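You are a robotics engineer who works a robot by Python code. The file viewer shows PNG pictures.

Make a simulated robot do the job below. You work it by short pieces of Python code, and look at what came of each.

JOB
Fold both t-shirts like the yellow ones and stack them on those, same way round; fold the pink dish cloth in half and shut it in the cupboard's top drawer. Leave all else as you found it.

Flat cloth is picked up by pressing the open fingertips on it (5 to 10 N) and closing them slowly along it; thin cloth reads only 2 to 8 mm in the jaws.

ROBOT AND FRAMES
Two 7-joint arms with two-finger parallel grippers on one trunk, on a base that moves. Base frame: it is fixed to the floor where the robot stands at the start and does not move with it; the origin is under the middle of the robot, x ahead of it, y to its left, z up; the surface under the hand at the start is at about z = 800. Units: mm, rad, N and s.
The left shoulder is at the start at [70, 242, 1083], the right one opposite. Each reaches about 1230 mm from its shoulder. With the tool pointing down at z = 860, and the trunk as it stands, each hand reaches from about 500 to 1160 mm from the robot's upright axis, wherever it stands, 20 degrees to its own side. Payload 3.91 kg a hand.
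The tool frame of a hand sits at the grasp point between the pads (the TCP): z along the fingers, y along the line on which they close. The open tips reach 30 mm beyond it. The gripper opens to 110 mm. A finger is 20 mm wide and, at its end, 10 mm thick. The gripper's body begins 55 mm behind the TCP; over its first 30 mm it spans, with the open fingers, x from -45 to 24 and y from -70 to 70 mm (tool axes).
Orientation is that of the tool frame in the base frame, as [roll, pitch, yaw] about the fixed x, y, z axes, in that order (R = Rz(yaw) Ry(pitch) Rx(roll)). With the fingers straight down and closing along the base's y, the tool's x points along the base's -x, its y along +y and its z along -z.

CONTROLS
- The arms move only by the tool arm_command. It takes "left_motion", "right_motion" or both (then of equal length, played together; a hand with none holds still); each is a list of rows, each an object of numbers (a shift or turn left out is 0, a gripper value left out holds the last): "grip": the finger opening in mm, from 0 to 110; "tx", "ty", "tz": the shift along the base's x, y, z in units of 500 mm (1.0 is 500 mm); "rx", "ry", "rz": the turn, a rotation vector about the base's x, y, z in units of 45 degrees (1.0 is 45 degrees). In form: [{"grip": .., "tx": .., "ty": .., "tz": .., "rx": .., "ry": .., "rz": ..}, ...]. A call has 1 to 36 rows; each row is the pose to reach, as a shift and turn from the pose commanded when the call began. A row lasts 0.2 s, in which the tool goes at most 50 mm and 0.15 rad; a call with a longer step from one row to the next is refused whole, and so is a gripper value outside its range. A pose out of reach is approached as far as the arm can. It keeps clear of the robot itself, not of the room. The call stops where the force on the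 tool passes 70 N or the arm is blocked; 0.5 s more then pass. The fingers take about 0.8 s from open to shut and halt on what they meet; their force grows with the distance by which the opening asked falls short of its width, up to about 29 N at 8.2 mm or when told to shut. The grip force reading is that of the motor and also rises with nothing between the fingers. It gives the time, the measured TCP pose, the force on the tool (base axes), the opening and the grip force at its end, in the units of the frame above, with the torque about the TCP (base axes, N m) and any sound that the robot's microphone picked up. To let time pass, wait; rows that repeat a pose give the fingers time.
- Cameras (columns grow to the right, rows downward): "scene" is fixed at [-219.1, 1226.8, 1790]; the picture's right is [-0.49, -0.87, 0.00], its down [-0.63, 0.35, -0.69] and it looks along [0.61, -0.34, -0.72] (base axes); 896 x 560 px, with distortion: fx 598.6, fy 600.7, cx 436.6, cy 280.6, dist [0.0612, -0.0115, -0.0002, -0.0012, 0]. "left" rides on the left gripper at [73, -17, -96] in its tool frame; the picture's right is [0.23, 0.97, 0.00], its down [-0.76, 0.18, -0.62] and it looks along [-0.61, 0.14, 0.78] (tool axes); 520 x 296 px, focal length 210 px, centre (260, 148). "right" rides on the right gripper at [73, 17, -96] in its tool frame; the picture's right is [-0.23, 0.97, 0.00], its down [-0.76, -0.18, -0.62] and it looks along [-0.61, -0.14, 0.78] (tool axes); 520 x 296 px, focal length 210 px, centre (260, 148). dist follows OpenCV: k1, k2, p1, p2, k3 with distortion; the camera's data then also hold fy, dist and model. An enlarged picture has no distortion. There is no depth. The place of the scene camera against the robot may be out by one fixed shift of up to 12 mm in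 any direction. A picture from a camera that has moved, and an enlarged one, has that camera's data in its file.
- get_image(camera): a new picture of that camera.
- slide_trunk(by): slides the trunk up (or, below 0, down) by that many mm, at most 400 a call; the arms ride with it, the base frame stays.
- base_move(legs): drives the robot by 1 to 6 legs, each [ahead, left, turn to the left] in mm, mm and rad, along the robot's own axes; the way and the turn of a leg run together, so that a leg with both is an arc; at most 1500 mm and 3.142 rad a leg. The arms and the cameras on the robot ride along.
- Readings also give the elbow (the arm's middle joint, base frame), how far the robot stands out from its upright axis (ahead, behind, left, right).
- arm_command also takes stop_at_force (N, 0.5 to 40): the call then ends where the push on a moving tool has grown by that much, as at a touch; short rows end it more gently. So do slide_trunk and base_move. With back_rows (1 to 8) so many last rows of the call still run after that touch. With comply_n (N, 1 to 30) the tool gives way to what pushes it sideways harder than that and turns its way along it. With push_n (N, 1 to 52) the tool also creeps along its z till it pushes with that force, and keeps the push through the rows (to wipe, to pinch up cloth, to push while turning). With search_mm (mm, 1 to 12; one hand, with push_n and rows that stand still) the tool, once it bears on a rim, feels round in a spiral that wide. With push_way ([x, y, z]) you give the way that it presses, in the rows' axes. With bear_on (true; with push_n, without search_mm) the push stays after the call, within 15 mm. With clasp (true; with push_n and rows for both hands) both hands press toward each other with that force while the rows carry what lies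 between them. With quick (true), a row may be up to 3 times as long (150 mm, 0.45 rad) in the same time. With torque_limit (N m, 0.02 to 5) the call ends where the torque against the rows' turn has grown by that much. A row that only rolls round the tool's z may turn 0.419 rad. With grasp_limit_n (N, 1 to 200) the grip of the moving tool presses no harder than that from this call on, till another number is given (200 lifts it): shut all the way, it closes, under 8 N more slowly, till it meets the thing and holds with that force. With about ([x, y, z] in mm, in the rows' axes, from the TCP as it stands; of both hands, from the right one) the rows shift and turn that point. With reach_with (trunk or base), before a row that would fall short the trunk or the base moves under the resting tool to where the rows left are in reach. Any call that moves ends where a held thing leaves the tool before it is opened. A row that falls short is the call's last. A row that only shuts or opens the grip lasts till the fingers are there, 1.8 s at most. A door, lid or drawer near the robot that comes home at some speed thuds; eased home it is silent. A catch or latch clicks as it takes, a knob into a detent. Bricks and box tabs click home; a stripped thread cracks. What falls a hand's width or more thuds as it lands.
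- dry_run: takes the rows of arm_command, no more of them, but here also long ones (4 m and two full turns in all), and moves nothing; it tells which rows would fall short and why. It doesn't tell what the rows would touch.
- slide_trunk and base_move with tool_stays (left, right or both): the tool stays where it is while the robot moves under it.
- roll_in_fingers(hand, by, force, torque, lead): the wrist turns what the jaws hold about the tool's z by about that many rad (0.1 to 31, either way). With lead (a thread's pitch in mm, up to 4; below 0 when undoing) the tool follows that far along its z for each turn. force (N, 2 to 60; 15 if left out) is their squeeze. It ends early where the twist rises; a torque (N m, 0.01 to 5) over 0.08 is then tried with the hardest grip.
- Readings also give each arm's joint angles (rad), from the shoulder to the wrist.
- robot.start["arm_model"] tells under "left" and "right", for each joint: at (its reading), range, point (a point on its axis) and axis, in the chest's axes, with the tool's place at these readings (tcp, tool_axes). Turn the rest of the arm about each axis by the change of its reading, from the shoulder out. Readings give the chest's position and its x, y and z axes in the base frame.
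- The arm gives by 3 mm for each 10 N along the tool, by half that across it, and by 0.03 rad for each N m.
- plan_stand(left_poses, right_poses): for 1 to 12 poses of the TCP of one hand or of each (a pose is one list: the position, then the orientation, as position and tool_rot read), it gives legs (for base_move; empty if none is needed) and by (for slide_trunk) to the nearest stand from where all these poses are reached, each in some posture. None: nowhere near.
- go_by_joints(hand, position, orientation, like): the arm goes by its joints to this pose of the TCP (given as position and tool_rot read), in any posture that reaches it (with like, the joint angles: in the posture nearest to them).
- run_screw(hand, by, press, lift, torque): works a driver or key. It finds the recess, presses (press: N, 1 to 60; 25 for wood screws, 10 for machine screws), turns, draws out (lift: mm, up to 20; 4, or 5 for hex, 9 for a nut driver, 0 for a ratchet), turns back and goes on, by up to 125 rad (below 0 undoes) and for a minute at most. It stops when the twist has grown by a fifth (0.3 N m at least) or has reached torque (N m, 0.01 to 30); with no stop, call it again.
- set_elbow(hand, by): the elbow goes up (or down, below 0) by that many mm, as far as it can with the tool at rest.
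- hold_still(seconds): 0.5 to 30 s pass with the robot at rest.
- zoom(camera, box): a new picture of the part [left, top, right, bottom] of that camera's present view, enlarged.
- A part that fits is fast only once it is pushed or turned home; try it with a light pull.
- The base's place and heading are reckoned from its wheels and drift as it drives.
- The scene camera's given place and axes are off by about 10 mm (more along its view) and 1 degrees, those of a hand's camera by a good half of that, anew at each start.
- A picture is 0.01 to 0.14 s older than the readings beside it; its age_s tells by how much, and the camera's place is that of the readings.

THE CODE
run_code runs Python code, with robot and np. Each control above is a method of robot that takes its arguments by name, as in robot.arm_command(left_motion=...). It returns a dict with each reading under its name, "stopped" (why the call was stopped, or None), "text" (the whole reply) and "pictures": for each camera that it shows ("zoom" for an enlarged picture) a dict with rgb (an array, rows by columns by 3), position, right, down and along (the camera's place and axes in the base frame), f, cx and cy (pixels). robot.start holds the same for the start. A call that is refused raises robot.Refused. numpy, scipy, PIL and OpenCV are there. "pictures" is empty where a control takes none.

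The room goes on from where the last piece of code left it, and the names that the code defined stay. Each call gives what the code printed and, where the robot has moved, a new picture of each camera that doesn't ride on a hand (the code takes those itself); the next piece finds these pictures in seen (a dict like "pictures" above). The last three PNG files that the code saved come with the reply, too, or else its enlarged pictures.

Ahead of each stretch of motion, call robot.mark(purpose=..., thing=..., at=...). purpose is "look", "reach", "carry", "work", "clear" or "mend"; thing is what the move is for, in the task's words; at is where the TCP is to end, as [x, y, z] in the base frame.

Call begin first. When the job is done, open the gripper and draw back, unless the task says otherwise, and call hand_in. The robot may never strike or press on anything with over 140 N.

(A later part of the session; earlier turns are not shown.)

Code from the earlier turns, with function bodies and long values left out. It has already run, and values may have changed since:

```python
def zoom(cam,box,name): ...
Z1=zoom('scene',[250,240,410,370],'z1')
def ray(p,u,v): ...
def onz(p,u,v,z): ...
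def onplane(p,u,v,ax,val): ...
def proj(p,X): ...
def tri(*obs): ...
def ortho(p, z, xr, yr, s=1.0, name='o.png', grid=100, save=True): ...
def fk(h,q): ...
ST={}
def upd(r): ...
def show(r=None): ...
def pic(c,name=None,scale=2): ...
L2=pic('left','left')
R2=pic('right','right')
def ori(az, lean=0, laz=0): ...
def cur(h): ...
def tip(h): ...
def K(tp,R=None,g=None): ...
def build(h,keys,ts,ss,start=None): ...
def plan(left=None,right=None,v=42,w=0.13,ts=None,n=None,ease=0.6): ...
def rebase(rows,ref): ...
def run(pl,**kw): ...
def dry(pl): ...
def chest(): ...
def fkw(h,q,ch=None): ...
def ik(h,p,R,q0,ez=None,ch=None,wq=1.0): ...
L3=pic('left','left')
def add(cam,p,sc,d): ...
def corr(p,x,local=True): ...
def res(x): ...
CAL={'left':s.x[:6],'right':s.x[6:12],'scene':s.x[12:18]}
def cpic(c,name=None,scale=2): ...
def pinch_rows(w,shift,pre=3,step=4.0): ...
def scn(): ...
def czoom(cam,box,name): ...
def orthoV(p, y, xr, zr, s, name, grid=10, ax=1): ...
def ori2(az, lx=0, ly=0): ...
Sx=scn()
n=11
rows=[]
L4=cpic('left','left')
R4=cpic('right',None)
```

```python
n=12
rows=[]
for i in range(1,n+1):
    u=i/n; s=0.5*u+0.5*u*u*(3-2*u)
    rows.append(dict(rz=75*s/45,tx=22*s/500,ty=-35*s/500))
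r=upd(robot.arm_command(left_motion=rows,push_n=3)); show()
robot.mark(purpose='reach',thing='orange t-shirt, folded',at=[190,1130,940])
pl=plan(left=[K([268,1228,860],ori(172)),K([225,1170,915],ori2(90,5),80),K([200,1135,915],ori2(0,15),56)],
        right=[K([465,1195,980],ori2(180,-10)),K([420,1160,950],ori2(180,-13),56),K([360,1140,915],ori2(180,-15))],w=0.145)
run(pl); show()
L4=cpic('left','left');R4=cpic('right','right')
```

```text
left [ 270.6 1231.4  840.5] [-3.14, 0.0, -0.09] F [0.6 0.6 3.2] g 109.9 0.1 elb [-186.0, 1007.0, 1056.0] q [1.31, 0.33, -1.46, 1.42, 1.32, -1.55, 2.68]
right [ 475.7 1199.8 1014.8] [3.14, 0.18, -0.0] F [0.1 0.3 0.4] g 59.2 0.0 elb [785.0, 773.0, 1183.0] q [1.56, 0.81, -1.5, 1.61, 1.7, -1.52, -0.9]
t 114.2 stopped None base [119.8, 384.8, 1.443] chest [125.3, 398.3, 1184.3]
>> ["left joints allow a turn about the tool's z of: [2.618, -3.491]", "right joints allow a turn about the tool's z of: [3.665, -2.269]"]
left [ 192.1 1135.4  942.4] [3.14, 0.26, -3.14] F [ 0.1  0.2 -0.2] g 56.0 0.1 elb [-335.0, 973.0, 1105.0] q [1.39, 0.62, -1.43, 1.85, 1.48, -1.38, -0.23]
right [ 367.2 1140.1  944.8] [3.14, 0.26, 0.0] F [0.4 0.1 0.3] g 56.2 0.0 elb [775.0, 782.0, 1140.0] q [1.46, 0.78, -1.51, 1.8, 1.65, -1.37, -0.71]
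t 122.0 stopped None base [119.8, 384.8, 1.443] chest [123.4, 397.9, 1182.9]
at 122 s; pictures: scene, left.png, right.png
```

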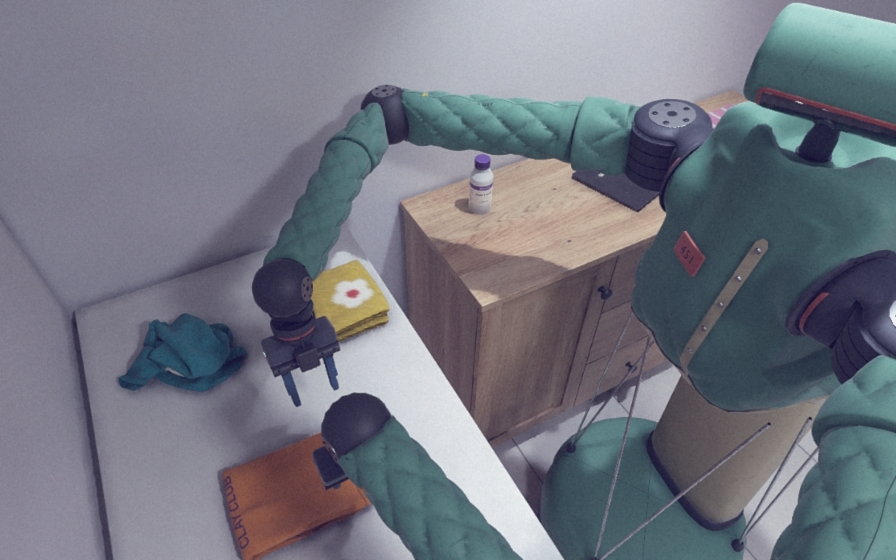

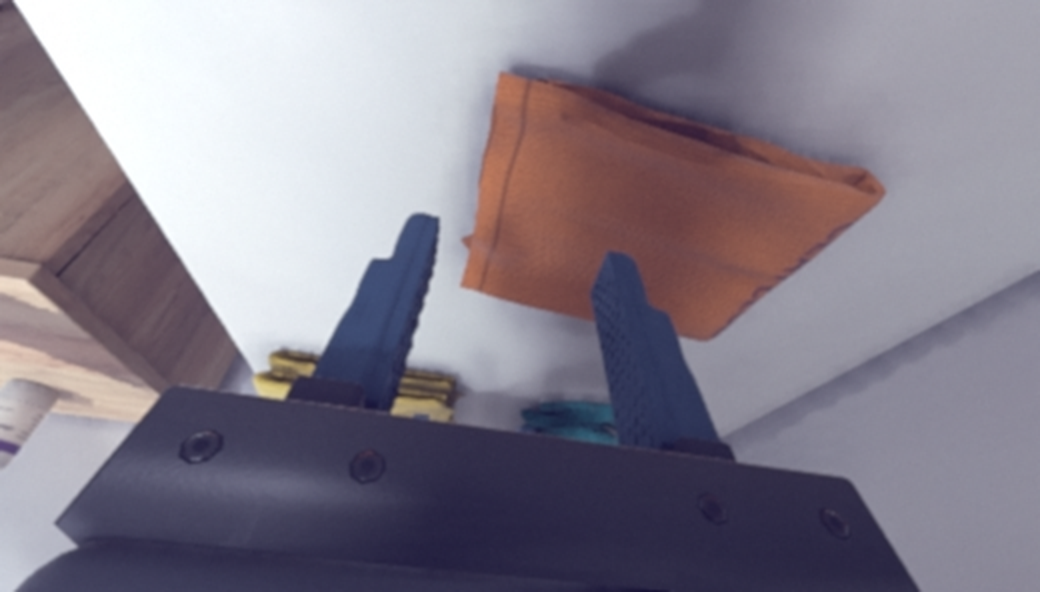

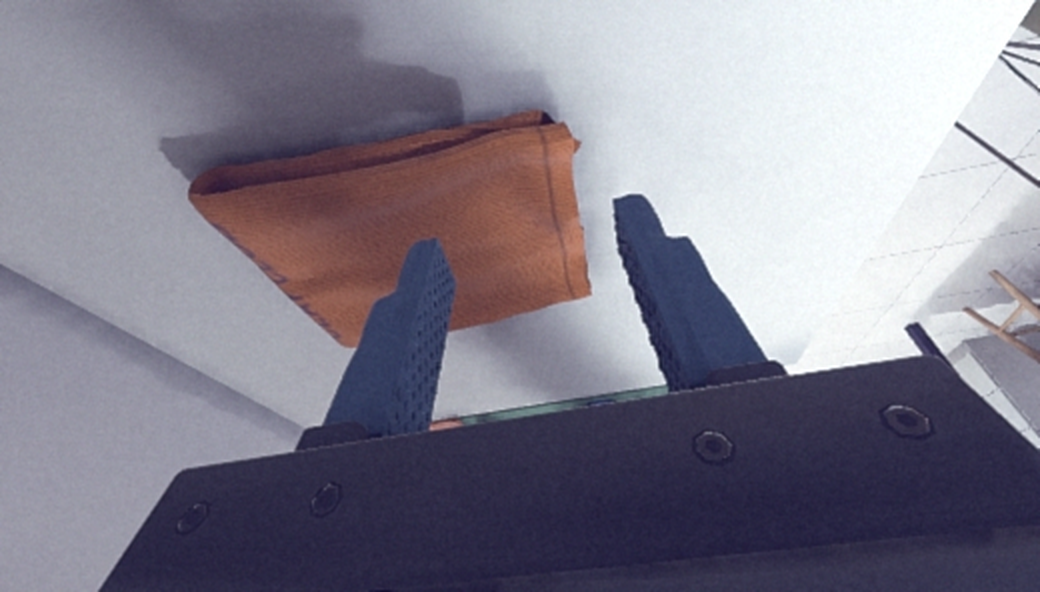

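```python
for k,(a,b) in dict(hemL=((500,72),(591,294)),hemR=((462,286),(566,124)),foldL=((886,191),(343,345)),foldR=((708,339),(188,195)),colR=((460,240),(581,143))).items():
    print(k,tri((L4,a[0]/2,a[1]/2),(R4,b[0]/2,b[1]/2)))
Z1c=corr(Z1,CAL['scene']);L2c=corr(L2,CAL['left']);L3c=corr(L3,CAL['left']);R2c=corr(R2,CAL['right'])
print('flower',tri((Z1c,545,231),(L2c,93/2,353/2)))
print('top shoulder corner',tri((Z1c,343,459),(L3c,165/2,272/2)))
for z in (840,850):
    print(z,[onz(Z1c,u,v,z)[:2] for u,v in [(216,212),(562,86),(703,297),(343,459),(196,291),(265,431)]])
print('low corners',onz(Z1c,323,506,805),onz(Z1c,697,362,808))
def elbow(h,tp,R,base=None,dz=0,sw=0):
    x,y,a=base or ST['robot x, y, heading']
    f=np.array([np.cos(a),np.sin(a),0]);l=np.array([-np.sin(a),np.cos(a),0]);s=1 if h=='left' else -1
    S=np.array([x,y,ST['chest position'][2]+dz])+74*f+s*242*l
    W=np.array(tp,float)-220*R.apply([0,0,1]);d=np.linalg.norm(W-S);u=(W-S)/d
    t=(541**2-499**2+d*d)/(2*d);rr=np.sqrt(max(541**2-t*t,0))
    o=s*np.cross([0,0,1],u);o/=np.linalg.norm(o);up=s*np.cross(u,o)
    return (S+t*u+rr*(np.cos(np.radians(sw))*o+np.sin(np.radians(sw))*up)).round(),round(d)
print(elbow('right',tip('right'),cur('right')[1]),ST['right_elbow'])
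for base in [None,(0,480,1.05),(-40,540,0.85),(0,560,0.8)]:
    print(base)
    for tp,l in [([680,940,1070],0),([680,940,1070],-20),([680,1090,875],-25)]:
        print('  R',elbow('right',tp,ori2(180,-8,l),base),elbow('right',tp,ori2(180,-8,l),base,sw=45),' L',elbow('left',np.array(tp)-[115,0,0],ori2(0,22,l),base))
```

```text
hemL (array([ 188.2, 1116.9,  818.6]), [1.2, 1.2])
hemR (array([ 342.2, 1117.2,  826.2]), [1.6, 1.6])
foldL (array([ 194.8, 1325.3,  828.3]), [0.9, 0.9])
foldR (array([ 354. , 1321.2,  826.6]), [0.4, 0.4])
colR (array([ 315.8, 1109.7,  806. ]), [1.2, 1.2])
flower (array([626.9, 973.6, 832.2]), [0.9, 0.9])
top shoulder corner (array([ 538.4, 1112.3,  849.4]), [12.0, 12.0])
840 [array([ 710.4, 1115.3]), array([713.7, 926.4]), array([543.4, 924.3]), array([ 530.6, 1112.4]), array([ 663.3, 1140.4]), array([ 563.3, 1138.7])]
850 [array([ 700.2, 1116.6]), array([703.5, 929.8]), array([534.9, 927.6]), array([ 522.3, 1113.8]), array([ 653.6, 1141.4]), array([ 554.7, 1139.8])]
low corners [ 537.4 1125.4  805. ] [532.8 934.4 808. ]
(array([ 770.,  790., 1153.]), 717) [775.0, 782.0, 1140.0]
None
  R (array([ 904.,  482., 1241.]), 625) (array([ 776.,  509., 1530.]), 625)  L (array([  -8., 1018., 1232.]), 751)
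  R (array([ 893.,  552., 1233.]), 685) (array([ 776.,  578., 1507.]), 685)  L (array([ -15., 1020., 1225.]), 793)
  R (array([ 832.,  701., 1124.]), 836) (array([ 762.,  765., 1341.]), 836)  L (array([  15., 1011., 1118.]), 916)
(0, 480, 1.05)
  R (array([ 784.,  449., 1240.]), 702) (array([ 674.,  494., 1508.]), 702)  L (array([  37., 1161., 1232.]), 717)
  R (array([ 777.,  522., 1232.]), 757) (array([ 676.,  562., 1482.]), 757)  L (array([  12., 1171., 1225.]), 745)
  R (array([ 716.,  686., 1125.]), 896) (array([ 662.,  746., 1310.]), 896)  L (array([ -13., 1177., 1118.]), 841)
(-40, 540, 0.85)
  R (array([ 729.,  444., 1240.]), 732) (array([ 627.,  495., 1498.]), 732)  L (array([  79., 1231., 1233.]), 687)
  R (array([ 723.,  517., 1232.]), 783) (array([ 630.,  563., 1472.]), 783)  L (array([  46., 1248., 1226.]), 708)
  R (array([ 666.,  688., 1125.]), 916) (array([ 619.,  746., 1297.]), 916)  L (array([  -5., 1265., 1117.]), 789)
(0, 560, 0.8)
  R (array([ 763.,  446., 1240.]), 702) (array([ 655.,  496., 1508.]), 702)  L (array([ 109., 1268., 1233.]), 632)
  R (array([ 759.,  520., 1232.]), 754) (array([ 659.,  564., 1483.]), 754)  L (array([  69., 1286., 1226.]), 651)
  R (array([ 706.,  686., 1125.]), 890) (array([ 653.,  749., 1313.]), 890)  L (array([   3., 1304., 1116.]), 732)
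at 122 s; pictures: none, as the robot has not moved
```

```python
robot.mark(purpose='reach',thing='orange t-shirt, folded',at=[328,1159,860])
r=upd(robot.set_elbow(hand='right',by=280)); show(); print(r['text'][-200:])
run(plan(left=[K([208,1156,865],ori2(0,15)),K([213,1159,832])],right=[K([330,1156,865],ori2(180,-15)),K([321,1158,832])],v=30)); show()
L4=cpic('left','left');R4=cpic('right','right')
```

```text
left [ 191.7 1135.6  942.3] [3.14, 0.26, -3.14] F [ 0.2  0.3 -0.4] g 56.0 0.1 elb [-335.0, 973.0, 1106.0] q [1.39, 0.62, -1.44, 1.85, 1.48, -1.38, -0.23]
right [ 366.2 1140.7  944.5] [3.14, 0.26, 0.0] F [0.1 0.2 0.4] g 56.2 0.0 elb [674.0, 808.0, 1419.0] q [2.14, 0.53, -2.48, 1.79, 2.27, -0.77, -0.99]
t 124.6 stopped None base [119.8, 384.8, 1.443] chest [122.8, 398.1, 1184.2]
ading: [119.8, 384.8, 1.443]
stands out: [860.0, 270.0, 610.0, 590.0]
chest position: [122.8, 398.1, 1184.2]
chest axes: [[0.1263, 0.9919, -0.0106], [-0.992, 0.1264, 0.0002], [0.0015, 0.0105, 0.9999]]
>> ["left joints allow a turn about the tool's z of: [2.618, -3.316]", "right joints allow a turn about the tool's z of: [4.014, -2.269]"]
left [ 205.4 1158.7  861.7] [-3.14, 0.26, 3.14] F [ 0.6  0.6 -0.3] g 56.0 0.1 elb [-316.0, 973.0, 1067.0] q [1.31, 0.58, -1.48, 1.75, 1.42, -1.3, -0.3]
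right [ 329.2 1157.4  860.9] [3.14, 0.26, -0.0] F [0.  0.1 0.4] g 56.2 0.0 elb [695.0, 845.0, 1295.0] q [1.86, 0.57, -2.22, 1.72, 1.96, -0.85, -0.79]
t 125.9 stopped None base [119.8, 384.8, 1.443] chest [123.2, 398.8, 1184.7]
at 128 s; pictures: scene, left.png, right.png
```

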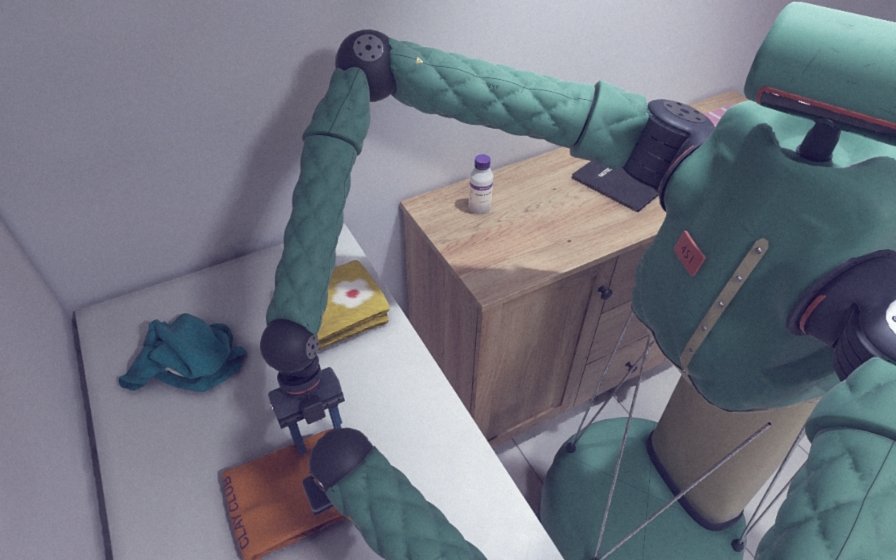

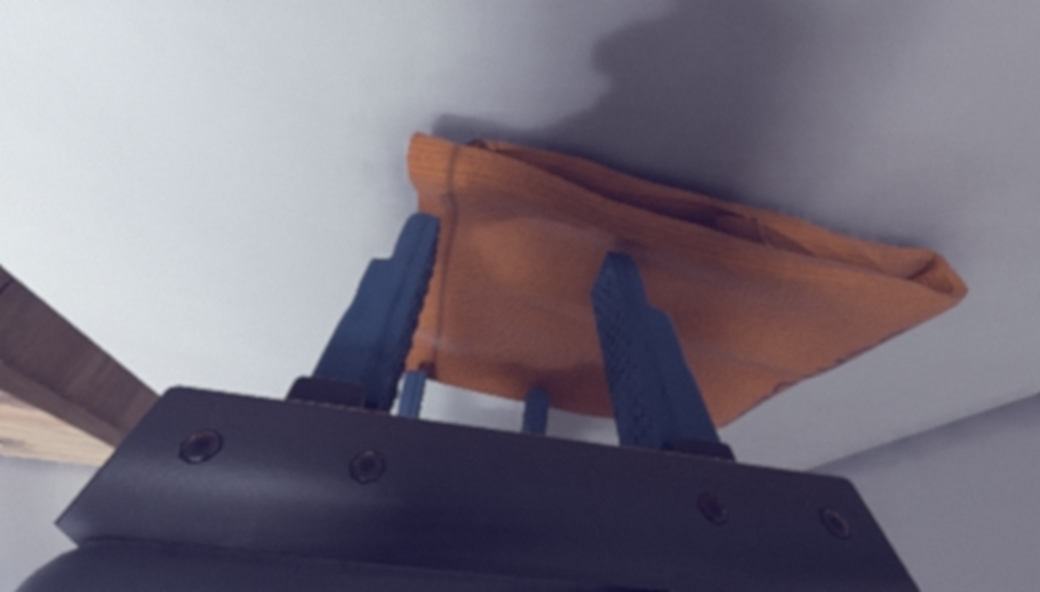

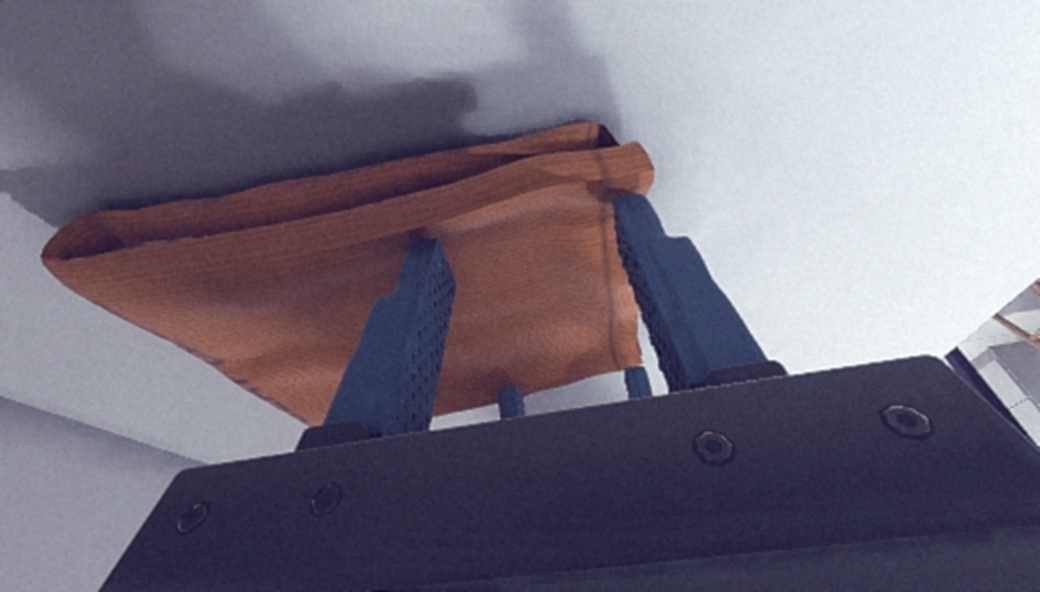

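```python
robot.mark(purpose='work',thing='orange t-shirt, pinch folded shirt',at=[205,1174,840])
def pinch_rows2(w,shift,down,pre=5,step=4.5):
    rows=[dict(tz=-down*min(1,(i+1)/2)/500) for i in range(2)]
    for q in pinch_rows(w,shift,pre,step): q=dict(q);q['tz']=-down/500;rows.append(q)
    return rows
r=upd(robot.arm_command(left_motion=pinch_rows2(56,[0,16],10,pre=6),right_motion=pinch_rows2(56,[0,16],10,pre=6),push_n=9,push_way=[0,0,-1])); show()
print(tip('left'),tip('right'))
L4=cpic('left','left');R4=cpic('right','right')
```

```text
left [ 205. 1174.  839.] [3.14, 0.27, 3.14] F [ 1.7 -1.7  8.5] g 10.5 27.7 elb [-309.0, 973.0, 1053.0] q [1.28, 0.56, -1.48, 1.7, 1.41, -1.28, -0.35]
right [ 329.1 1173.8  838.9] [-3.14, 0.27, -0.01] F [-1.2 -1.8  8.5] g 9.8 28.9 elb [689.0, 854.0, 1271.0] q [1.8, 0.56, -2.2, 1.67, 1.95, -0.85, -0.82]
t 133.3 stopped None base [119.8, 384.8, 1.443] chest [122.6, 396.4, 1184.6]
[ 213.1 1173.9  810.1] [ 321.1 1174.   810. ]
at 134 s; pictures: scene, left.png, right.png
```

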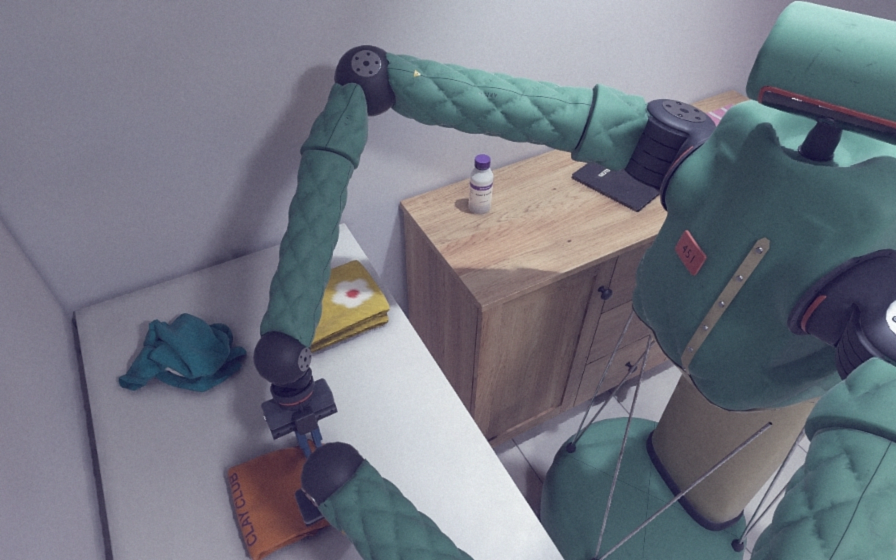

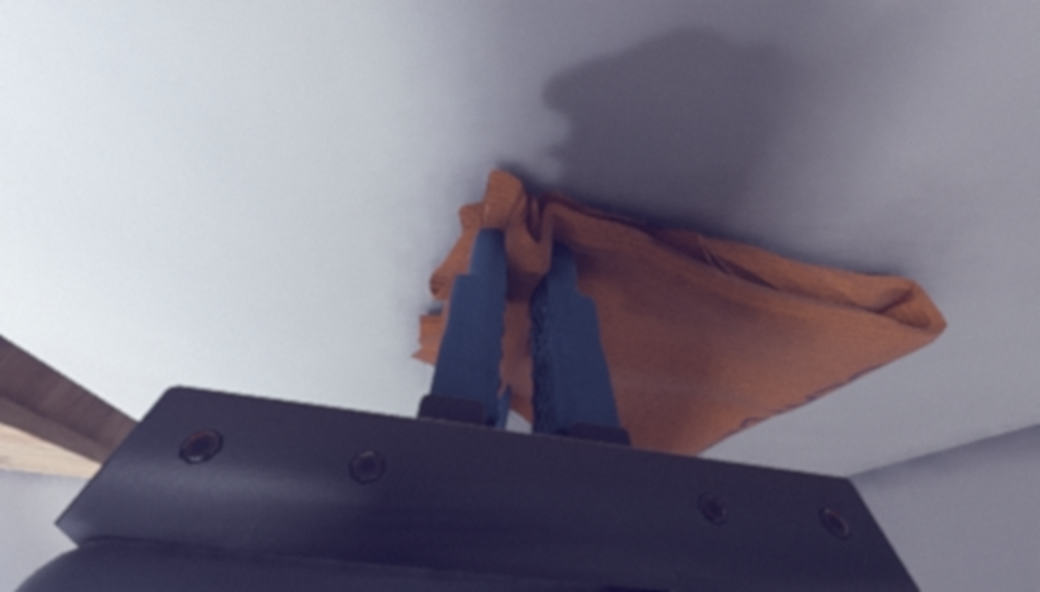

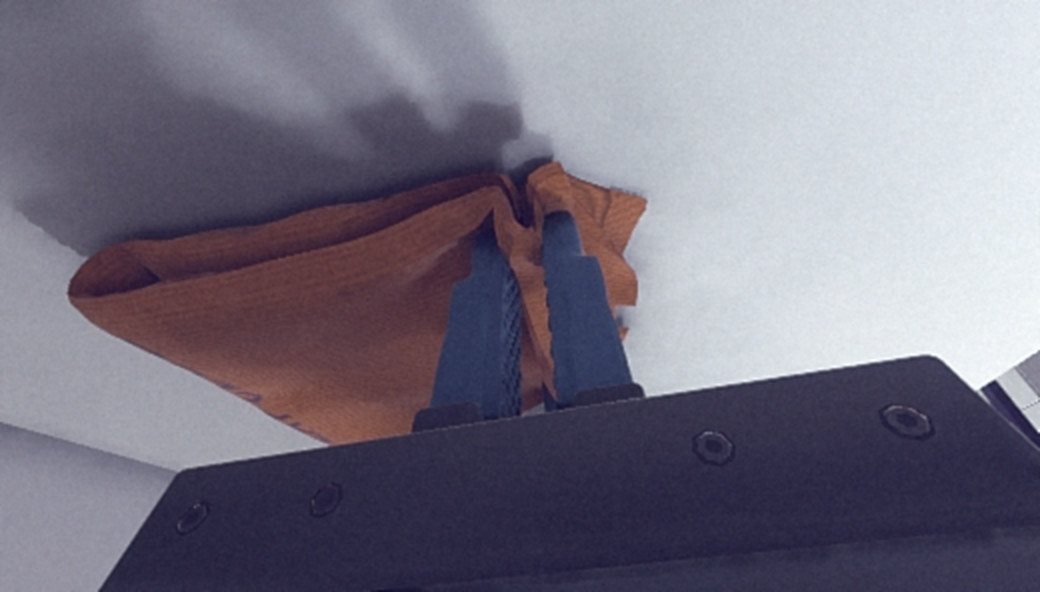

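```python
robot.mark(purpose='carry',thing='orange t-shirt, folded',at=[205,1210,920])
run(plan(left=[K([213,1180,845],ori2(0,15)),K([213,1205,890],ori2(0,15))],right=[K([321,1180,845],ori2(180,-15)),K([321,1205,890],ori2(180,-15))],v=18)); show()
L4=cpic('left','left');R4=cpic('right','right')
```

```text
>> ["left joints allow a turn about the tool's z of: [2.618, -3.316]", "right joints allow a turn about the tool's z of: [4.189, -2.094]"]
left [ 206.  1205.7  914.5] [-3.14, 0.26, -3.14] F [ 1.2  0.3 -0.9] g 10.3 26.7 elb [-299.0, 985.0, 1090.0] q [1.36, 0.55, -1.42, 1.65, 1.48, -1.38, -0.36]
right [ 329.5 1204.4  914.2] [3.14, 0.26, 0.0] F [-0.8  0.3  0.3] g 9.7 28.0 elb [685.0, 850.0, 1300.0] q [1.86, 0.56, -2.14, 1.62, 2.02, -0.98, -0.87]
t 136.6 stopped None base [119.8, 384.8, 1.443] chest [123.1, 399.0, 1183.7]
at 137 s; pictures: scene, left.png, right.png
```

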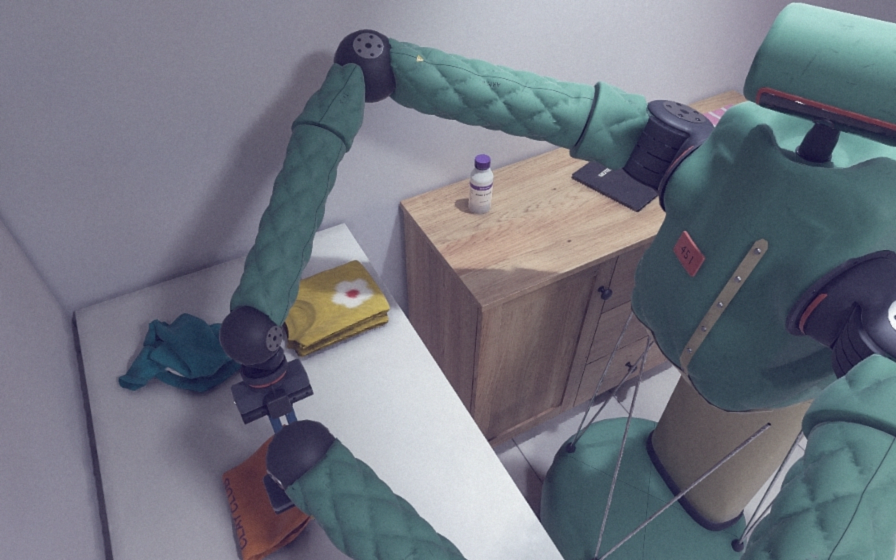

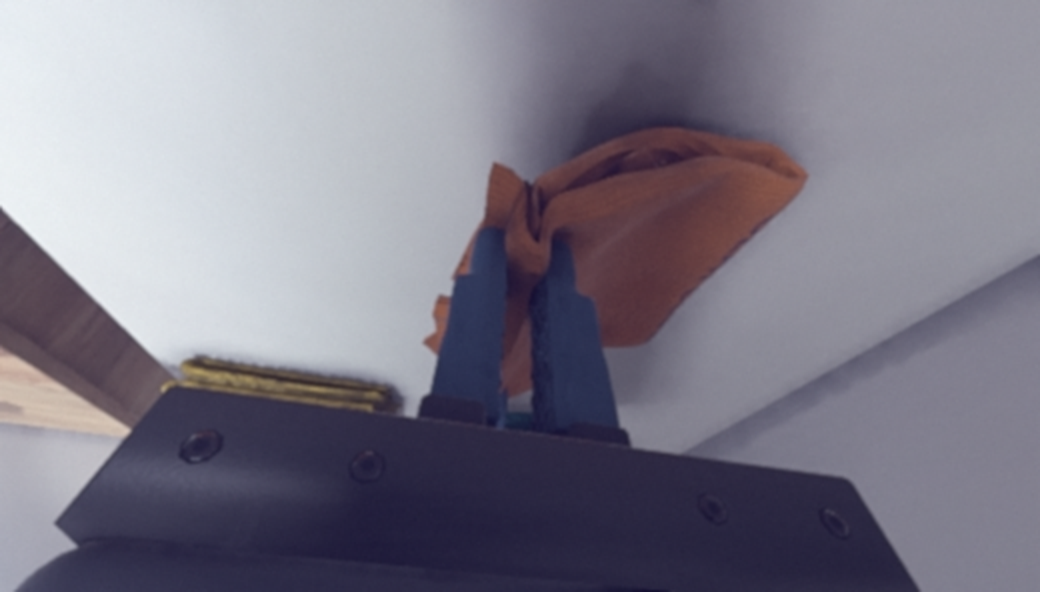

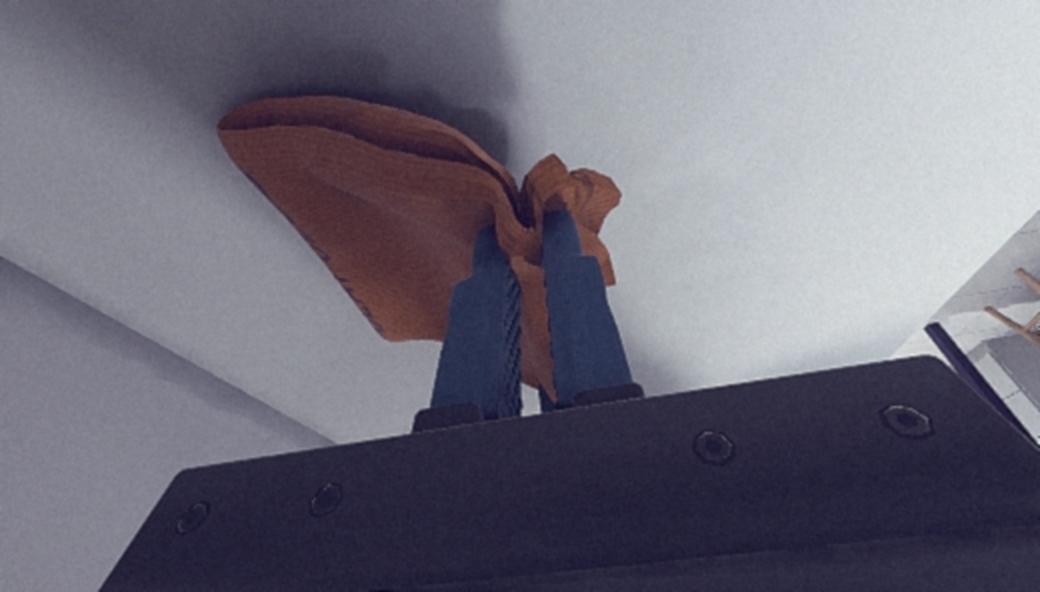

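```python
q=np.array(ST['right_joint angles'])
for tp,R in [([321,1250,1030],ori2(180,-15)),([500,1100,1030],ori2(180,-10)),([600,1000,1030],ori2(180,-8)),([677,940,1020],ori2(180,-5)),([677,1000,930],ori2(180,-5,-10)),([677,1085,865],ori2(180,-5,-20)),([677,1170,865],ori2(180,-5,10))]:
    for sw in (25,45,55):
        e,d=elbow('right',tp,R,sw=sw)
        qq,err,pts=ik('right',np.array(tp)-30*R.apply([0,0,1]),R,q,ez=e[2],wq=0.3)
        print(tp,sw,np.round(qq,2).tolist(),round(err,1),pts[3])
```

```text
[321, 1250, 1030] 25 [1.96, 0.51, -2.06, 1.47, 2.16, -1.17, -0.94] 0.0 [ 667.7  855.6 1348. ]
[321, 1250, 1030] 45 [2.15, 0.37, -2.41, 1.47, 2.49, -0.99, -1.12] 0.0 [ 605.5  849.1 1437.8]
[321, 1250, 1030] 55 [2.22, 0.28, -2.56, 1.47, 2.68, -0.93, -1.24] 0.0 [ 565.   846.7 1472.7]
[500, 1100, 1030] 25 [2.2, 0.85, -2.29, 1.83, 2.05, -1.17, -0.96] 0.0 [ 804.5  697.6 1380. ]
[500, 1100, 1030] 45 [2.37, 0.71, -2.57, 1.83, 2.25, -1.01, -1.09] 0.1 [ 754.4  702.  1460. ]
[500, 1100, 1030] 55 [2.37, 0.71, -2.57, 1.83, 2.25, -1.01, -1.09] 0.1 [ 754.3  702.  1460. ]
[600, 1000, 1030] 25 [2.47, 1.04, -2.57, 1.99, 2.01, -1.19, -1.05] 0.0 [ 856.7  575.8 1388. ]
[600, 1000, 1030] 45 [2.47, 1.04, -2.57, 1.99, 2.01, -1.19, -1.05] 0.3 [ 856.5  576.1 1388.2]
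[600, 1000, 1030] 55 [2.47, 1.04, -2.57, 1.99, 2.01, -1.19, -1.05] 0.4 [ 856.4  576.2 1388.4]
[677, 940, 1020] 25 [2.54, 1.28, -2.57, 2.05, 1.84, -1.38, -1.08] 0.3 [ 901.3  488.6 1306.5]
[677, 940, 1020] 45 [2.54, 1.28, -2.57, 2.05, 1.84, -1.38, -1.08] 0.7 [ 901.1  489.1 1307. ]
[677, 940, 1020] 55 [2.54, 1.28, -2.57, 2.05, 1.84, -1.38, -1.08] 0.8 [ 901.   489.3 1307.2]
[677, 1000, 930] 25 [2.24, 1.08, -2.5, 1.84, 1.94, -1.31, -1.16] 0.0 [ 869.5  604.3 1326. ]
[677, 1000, 930] 45 [2.28, 1.05, -2.57, 1.84, 1.97, -1.27, -1.17] 0.2 [ 863.   608.7 1341.7]
[677, 1000, 930] 55 [2.28, 1.05, -2.57, 1.84, 1.97, -1.27, -1.17] 0.2 [ 863.   608.8 1341.7]
[677, 1085, 865] 25 [1.87, 0.92, -2.23, 1.52, 1.99, -1.47, -1.24] 0.0 [ 830.1  716.2 1260. ]
[677, 1085, 865] 45 [2.05, 0.79, -2.57, 1.52, 2.19, -1.3, -1.33] 0.0 [ 791.6  744.2 1333. ]
[677, 1085, 865] 55 [2.05, 0.79, -2.57, 1.52, 2.19, -1.3, -1.33] 0.1 [ 791.6  744.2 1333. ]
[677, 1170, 865] 25 [1.93, 0.96, -2.28, 1.6, 1.78, -0.97, -1.19] 0.0 [ 842.   692.8 1272. ]
[677, 1170, 865] 45 [2.09, 0.85, -2.57, 1.6, 1.97, -0.81, -1.25] 0.0 [ 809.3  717.1 1337.2]
[677, 1170, 865] 55 [2.09, 0.85, -2.57, 1.6, 1.97, -0.81, -1.25] 0.1 [ 809.3  717.1 1337.3]
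at 137 s; pictures: none, as the robot has not moved
```

```python
def leg_to(x,y,a):
    x0,y0,a0=ST['robot x, y, heading'];th=a-a0
    d=np.array([[np.cos(a0),np.sin(a0)],[-np.sin(a0),np.cos(a0)]])@np.array([x-x0,y-y0])
    s,c=(1,0) if abs(th)<1e-4 else (np.sin(th)/th,(1-np.cos(th))/th)
    v=np.linalg.solve(np.array([[s,-c],[c,s]]),d); return [float(v[0]),float(v[1]),float(th)]
robot.mark(purpose='carry',thing='orange t-shirt, folded',at=[380,1130,1060])
run(plan(left=[K([213,1215,970],ori2(0,16)),K([213,1150,1030],ori2(0,18))],right=[K([321,1215,970],ori2(180,-14)),K([321,1150,1030],ori2(180,-12))],v=25)); show()
lg=leg_to(-10,490,1.012);print(lg)
r=upd(robot.base_move(legs=[lg])); show()
L4=cpic('left','left');R4=cpic('right','right')
```

```text
>> ["left joints allow a turn about the tool's z of: [2.618, -3.142]", "right joints allow a turn about the tool's z of: [4.014, -2.269]"]
left [ 203.4 1149.5 1058. ] [-3.14, 0.31, -3.14] F [ 1.7  0.2 -0.9] g 10.3 26.7 elb [-323.0, 983.0, 1149.0] q [1.48, 0.6, -1.33, 1.81, 1.6, -1.46, -0.23]
right [ 327.4 1149.6 1059.7] [-3.14, 0.21, -0.0] F [-0.6  0.   0.5] g 9.7 28.6 elb [707.0, 796.0, 1390.0] q [2.08, 0.62, -2.12, 1.78, 2.08, -1.1, -0.76]
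t 139.1 stopped None base [119.8, 384.8, 1.445] chest [122.8, 397.6, 1183.5]
[55.965639460394165, 158.8181160943049, -0.43300000000000005]
left [ 387.5 1149.4 1057.9] [3.14, 0.31, 2.71] F [ 1.6 -0.5 -0.7] g 10.2 26.3 elb [-160.0, 1217.0, 1149.0] q [1.48, 0.6, -1.33, 1.81, 1.6, -1.47, -0.24]
right [ 500.1 1097.7 1059. ] [-3.14, 0.21, -0.43] F [-0.6  0.5  0.3] g 9.5 27.4 elb [697.0, 619.0, 1390.0] q [2.08, 0.61, -2.12, 1.78, 2.08, -1.11, -0.76]
t 141.7 stopped None base [-4.4, 488.4, 1.016] chest [0.8, 500.0, 1183.6]
at 142 s; pictures: scene, left.png, right.png
```

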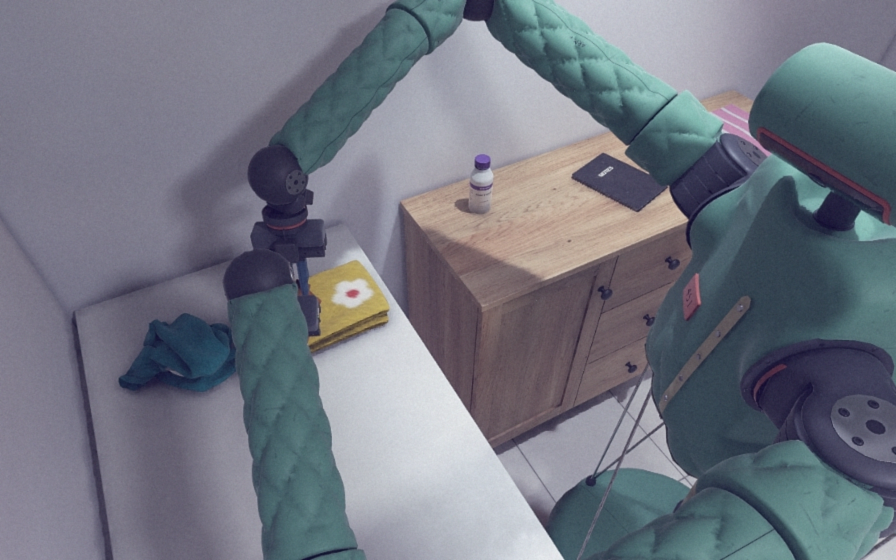

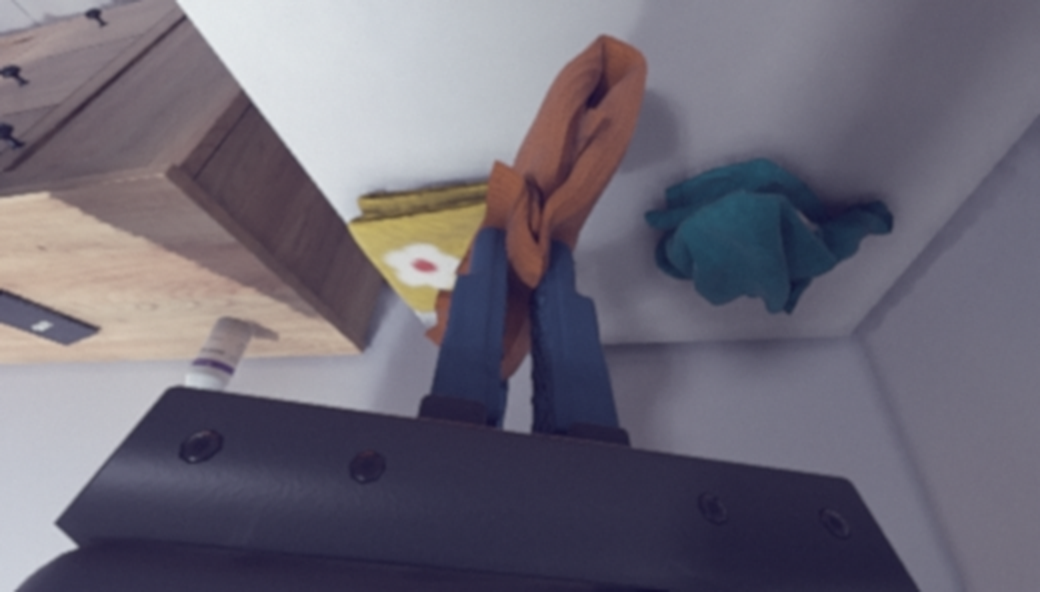

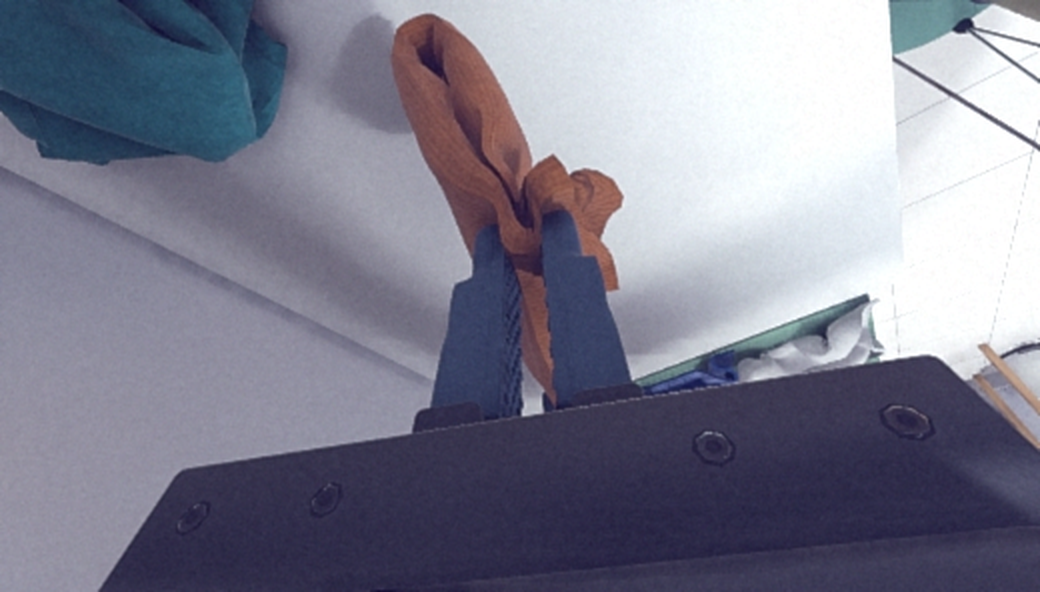

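```python
print('tealc',onz(L4,666/2,189/2,809),'was 568 1236')
print('tabFR',onz(L4,855/2,337/2,803),'was 880 1507')
print('tabNL',onz(R4,902/2,256/2,803),'was -48 890')
print('near edge',onz(R4,890/2,0,803),onz(L4,176/2,0,803),onz(L4,345/2,217/2,803))
print('stack low',onz(L4,358/2,199/2,808),'was 533 934')
print('flower',onz(L4,424/2,266/2,836),onz(Z1c,545,231,836),tri((L4,212,133),(Z1c,545,231)))
print('fold bottom L',[onz(L4,605/2,37/2,z) for z in(860,875,890)],tip('left'))
print('fold bottom R',[onz(R4,428/2,15/2,z) for z in(860,875,890)],tip('right'))
```

```text
tealc [ 578.7 1228.3  809. ] was 568 1236
tabFR [ 902.7 1504.6  803. ] was 880 1507
tabNL [ 13.4 890.9 803. ] was -48 890
near edge [336.1 886.1 803. ] [354.9 883.7 803. ] [571.9 885.1 803. ]
stack low [545.3 918.9 808. ] was 533 934
flower [629.  963.8 836. ] [624.2 973.8 836. ] (array([603.2, 980. , 858.3]), [0.3, 0.3])
fold bottom L [array([ 409.5, 1178.6,  860. ]), array([ 402.6, 1178.4,  875. ]), array([ 395.8, 1178.1,  890. ])] [ 395.9 1145.6 1029.3]
fold bottom R [array([ 537.1, 1126.5,  860. ]), array([ 539.2, 1122.3,  875. ]), array([ 541.3, 1118.1,  890. ])] [ 494.5 1100.3 1029.6]
at 142 s; pictures: none, as the robot has not moved
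```

```python
robot.mark(purpose='carry',thing='orange t-shirt onto the yellow stack',at=[566,1075,895])
pl=plan(left=[K([500,1010,1040],ori2(-10,19,-10)),K([577,918,1022],ori2(0,20,-20))],right=[K([606,991,1040],ori2(170,-11,-10)),K([685,918,1022],ori2(180,-10,-20))],v=28)
dry(pl)
run(pl); show()
L4=cpic('left','left');R4=cpic('right','right')
```

```text
dry 14 rows: every row is in reach
>> ["left joints allow a turn about the tool's z of: [3.491, -2.443]", "right joints allow a turn about the tool's z of: [4.538, -1.571]"]
left [ 567.1  927.9 1048.7] [-2.78, 0.33, -3.02] F [ 1.4 -0.1 -1.4] g 10.0 26.1 elb [42.0, 1168.0, 1112.0] q [1.42, 0.21, -1.32, 1.72, 1.58, -1.34, 0.53]
right [ 690.3  927.6 1049.6] [2.79, 0.16, -0.06] F [-0.5  0.1  0.4] g 9.3 26.6 elb [752.0, 493.0, 1335.0] q [2.05, 0.88, -2.14, 1.71, 2.06, -1.66, -1.4]
t 146.2 stopped None base [-4.4, 488.3, 1.016] chest [4.0, 497.5, 1183.1]
at 147 s; pictures: scene, left.png, right.png
```

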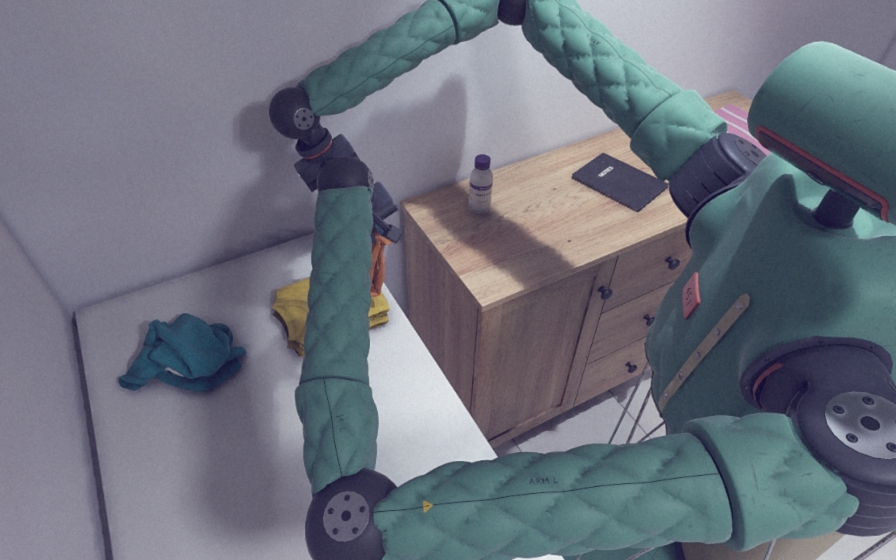

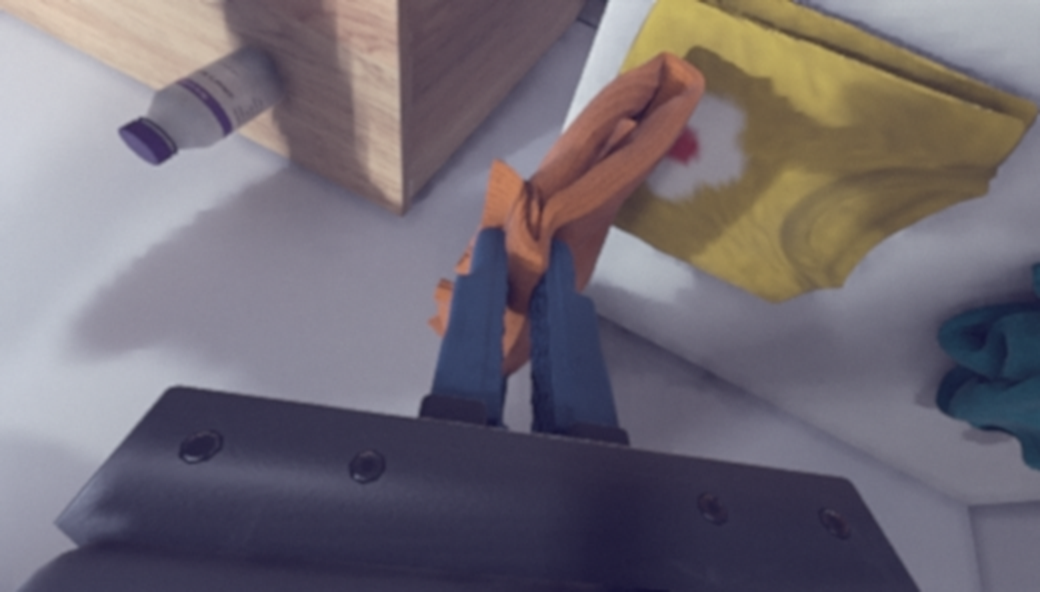

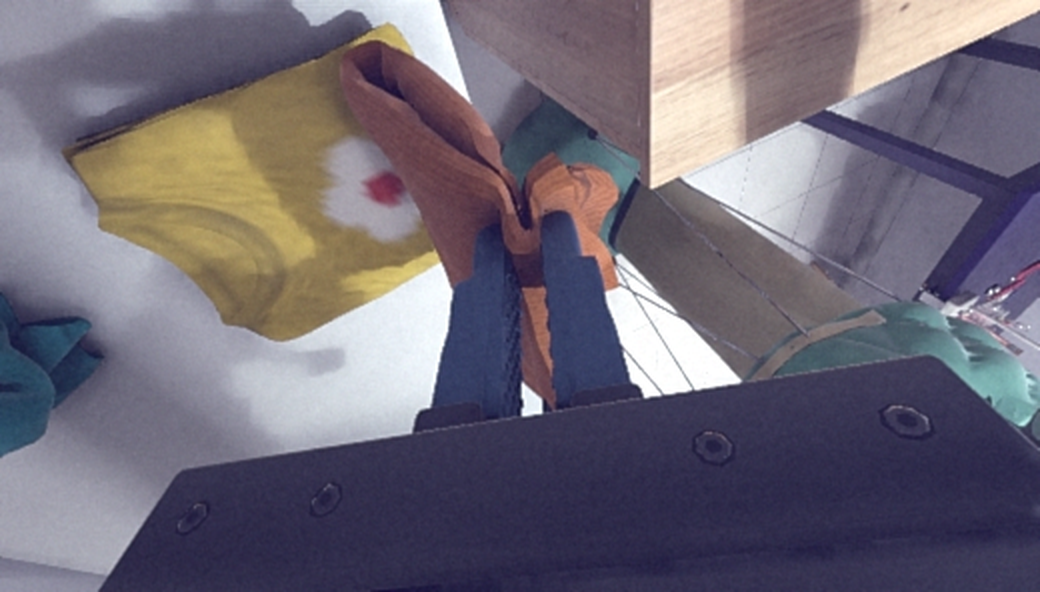

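```python
for k,(a,b) in dict(flower=((681,146),(386,188)),shR=((777,302),(68,156)),shL=((1030,124),(280,341)),colR=((838,287),(100,228)),colL=((985,194),(224,323))).items():
    print(k,tri((L4,a[0]/2,a[1]/2),(R4,b[0]/2,b[1]/2)))
print('near corners',onz(L4,660/2,0,840),onz(L4,613/2,224/2,840),onz(R4,392/2,24/2,840),onz(R4,440/2,262/2,840))
print('bottom',onplane(L4,672/2,53/2,0,553),onplane(R4,370/2,42/2,0,709))
```

```text
flower (array([628.1, 967.5, 839.4]), [0.2, 0.2])
shR (array([ 716.1, 1107. ,  838.4]), [0.3, 0.3])
shL (array([ 540.9, 1106. ,  838.8]), [0.8, 0.8])
colR (array([ 676.6, 1127.1,  837.9]), [1.1, 1.1])
colL (array([ 578. , 1126.9,  836.3]), [0.3, 0.3])
near corners [557.4 913.8 840. ] [717.6 955.  840. ] [718.1 919.4 840. ] [547. 958. 840.]
bottom [553.  932.8 901.3] [709.  934.4 817.5]
at 147 s; pictures: none, as the robot has not moved
```

```python
path=[(917,1000,-20),(945,980,-24),(995,950,-28),(1042,908,-32),(1068,870,-35)]
pl=plan(left=[K([575,y,z],ori2(0,18,l)) for y,z,l in path],right=[K([683,y,z],ori2(180,-12,l)) for y,z,l in path],v=20)
dry(pl);run(pl); show()
L4=cpic('left','left');R4=cpic('right','right')
```

```text
dry 15 rows: every row is in reach
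>> ["left joints allow a turn about the tool's z of: [2.967, -2.967]", "right joints allow a turn about the tool's z of: [4.712, -1.396]"]
left [ 565.1 1084.3  893.4] [-2.5, 0.26, -2.95] F [2.  0.1 0.2] g 9.8 25.8 elb [-1.0, 1159.0, 1009.0] q [1.21, 0.26, -1.28, 1.38, 1.77, -1.32, 0.09]
right [ 688.7 1085.9  895.1] [2.52, 0.17, -0.12] F [-0.6  0.2  1.3] g 9.2 27.3 elb [685.0, 717.9, 1245.0] q [1.74, 0.48, -2.17, 1.16, 2.15, -1.76, -1.53]
t 150.0 stopped None base [-4.4, 488.3, 1.016] chest [3.0, 500.7, 1183.9]
at 150 s; pictures: scene, left.png, right.png
```

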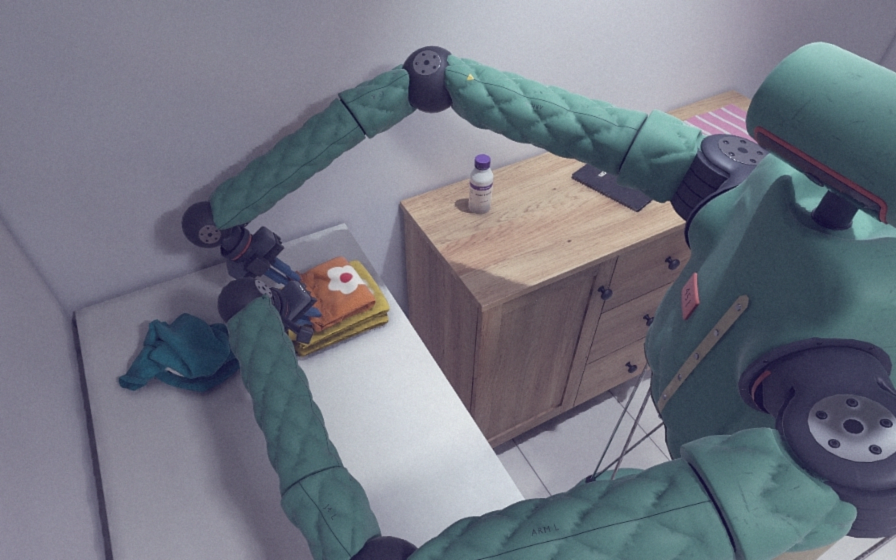

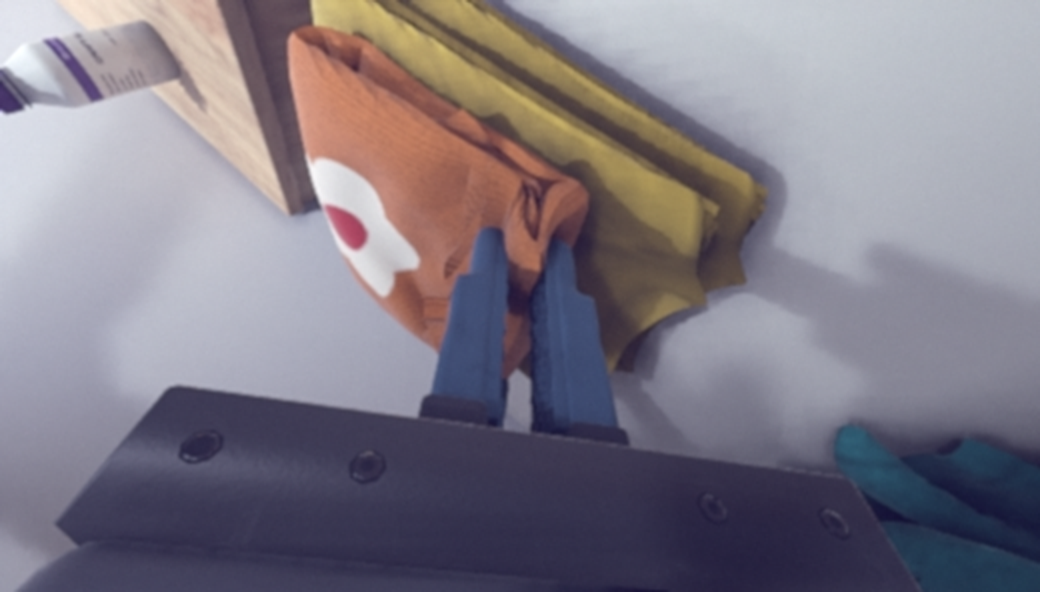

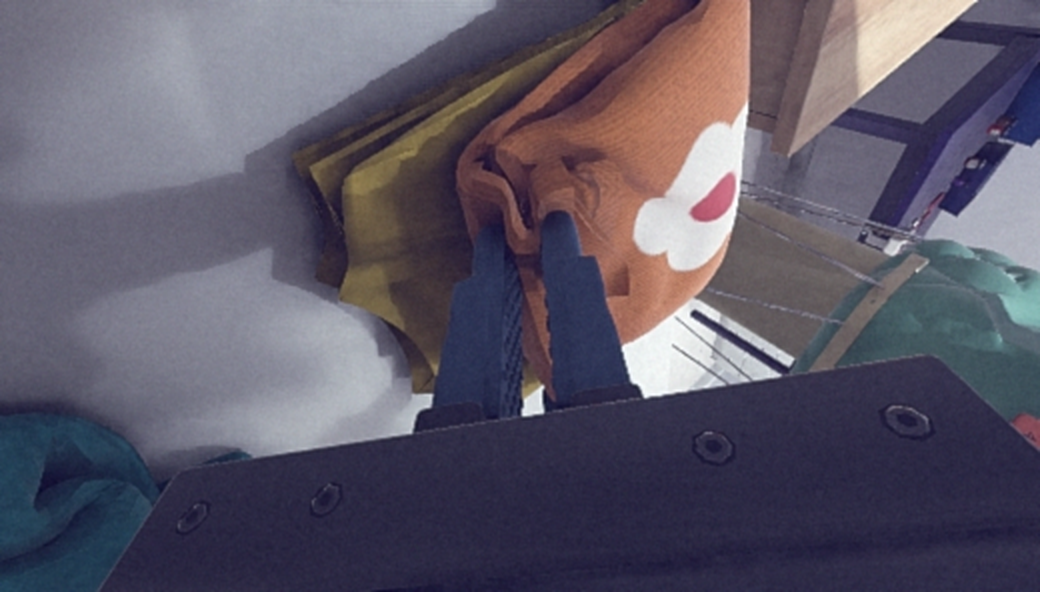

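```python
print('flower',tri((L4,346/2,227/2),(R4,714/2,199/2)))
print('fold end',onplane(L4,290/2,38/2,0,553),onz(L4,290/2,38/2,855))
orthoV(L4,553,(880,1160),(790,910),3.6,'o1',ax=0,grid=20)
Zs=czoom('scene',[260,230,410,370],'z1')
```

```text
flower (array([639.8, 973.6, 879.4]), [1.3, 1.3])
fold end [553.  959.2 879.6] [580.5 914.1 855. ]
at 150 s; pictures: o1.png, z1.png
```

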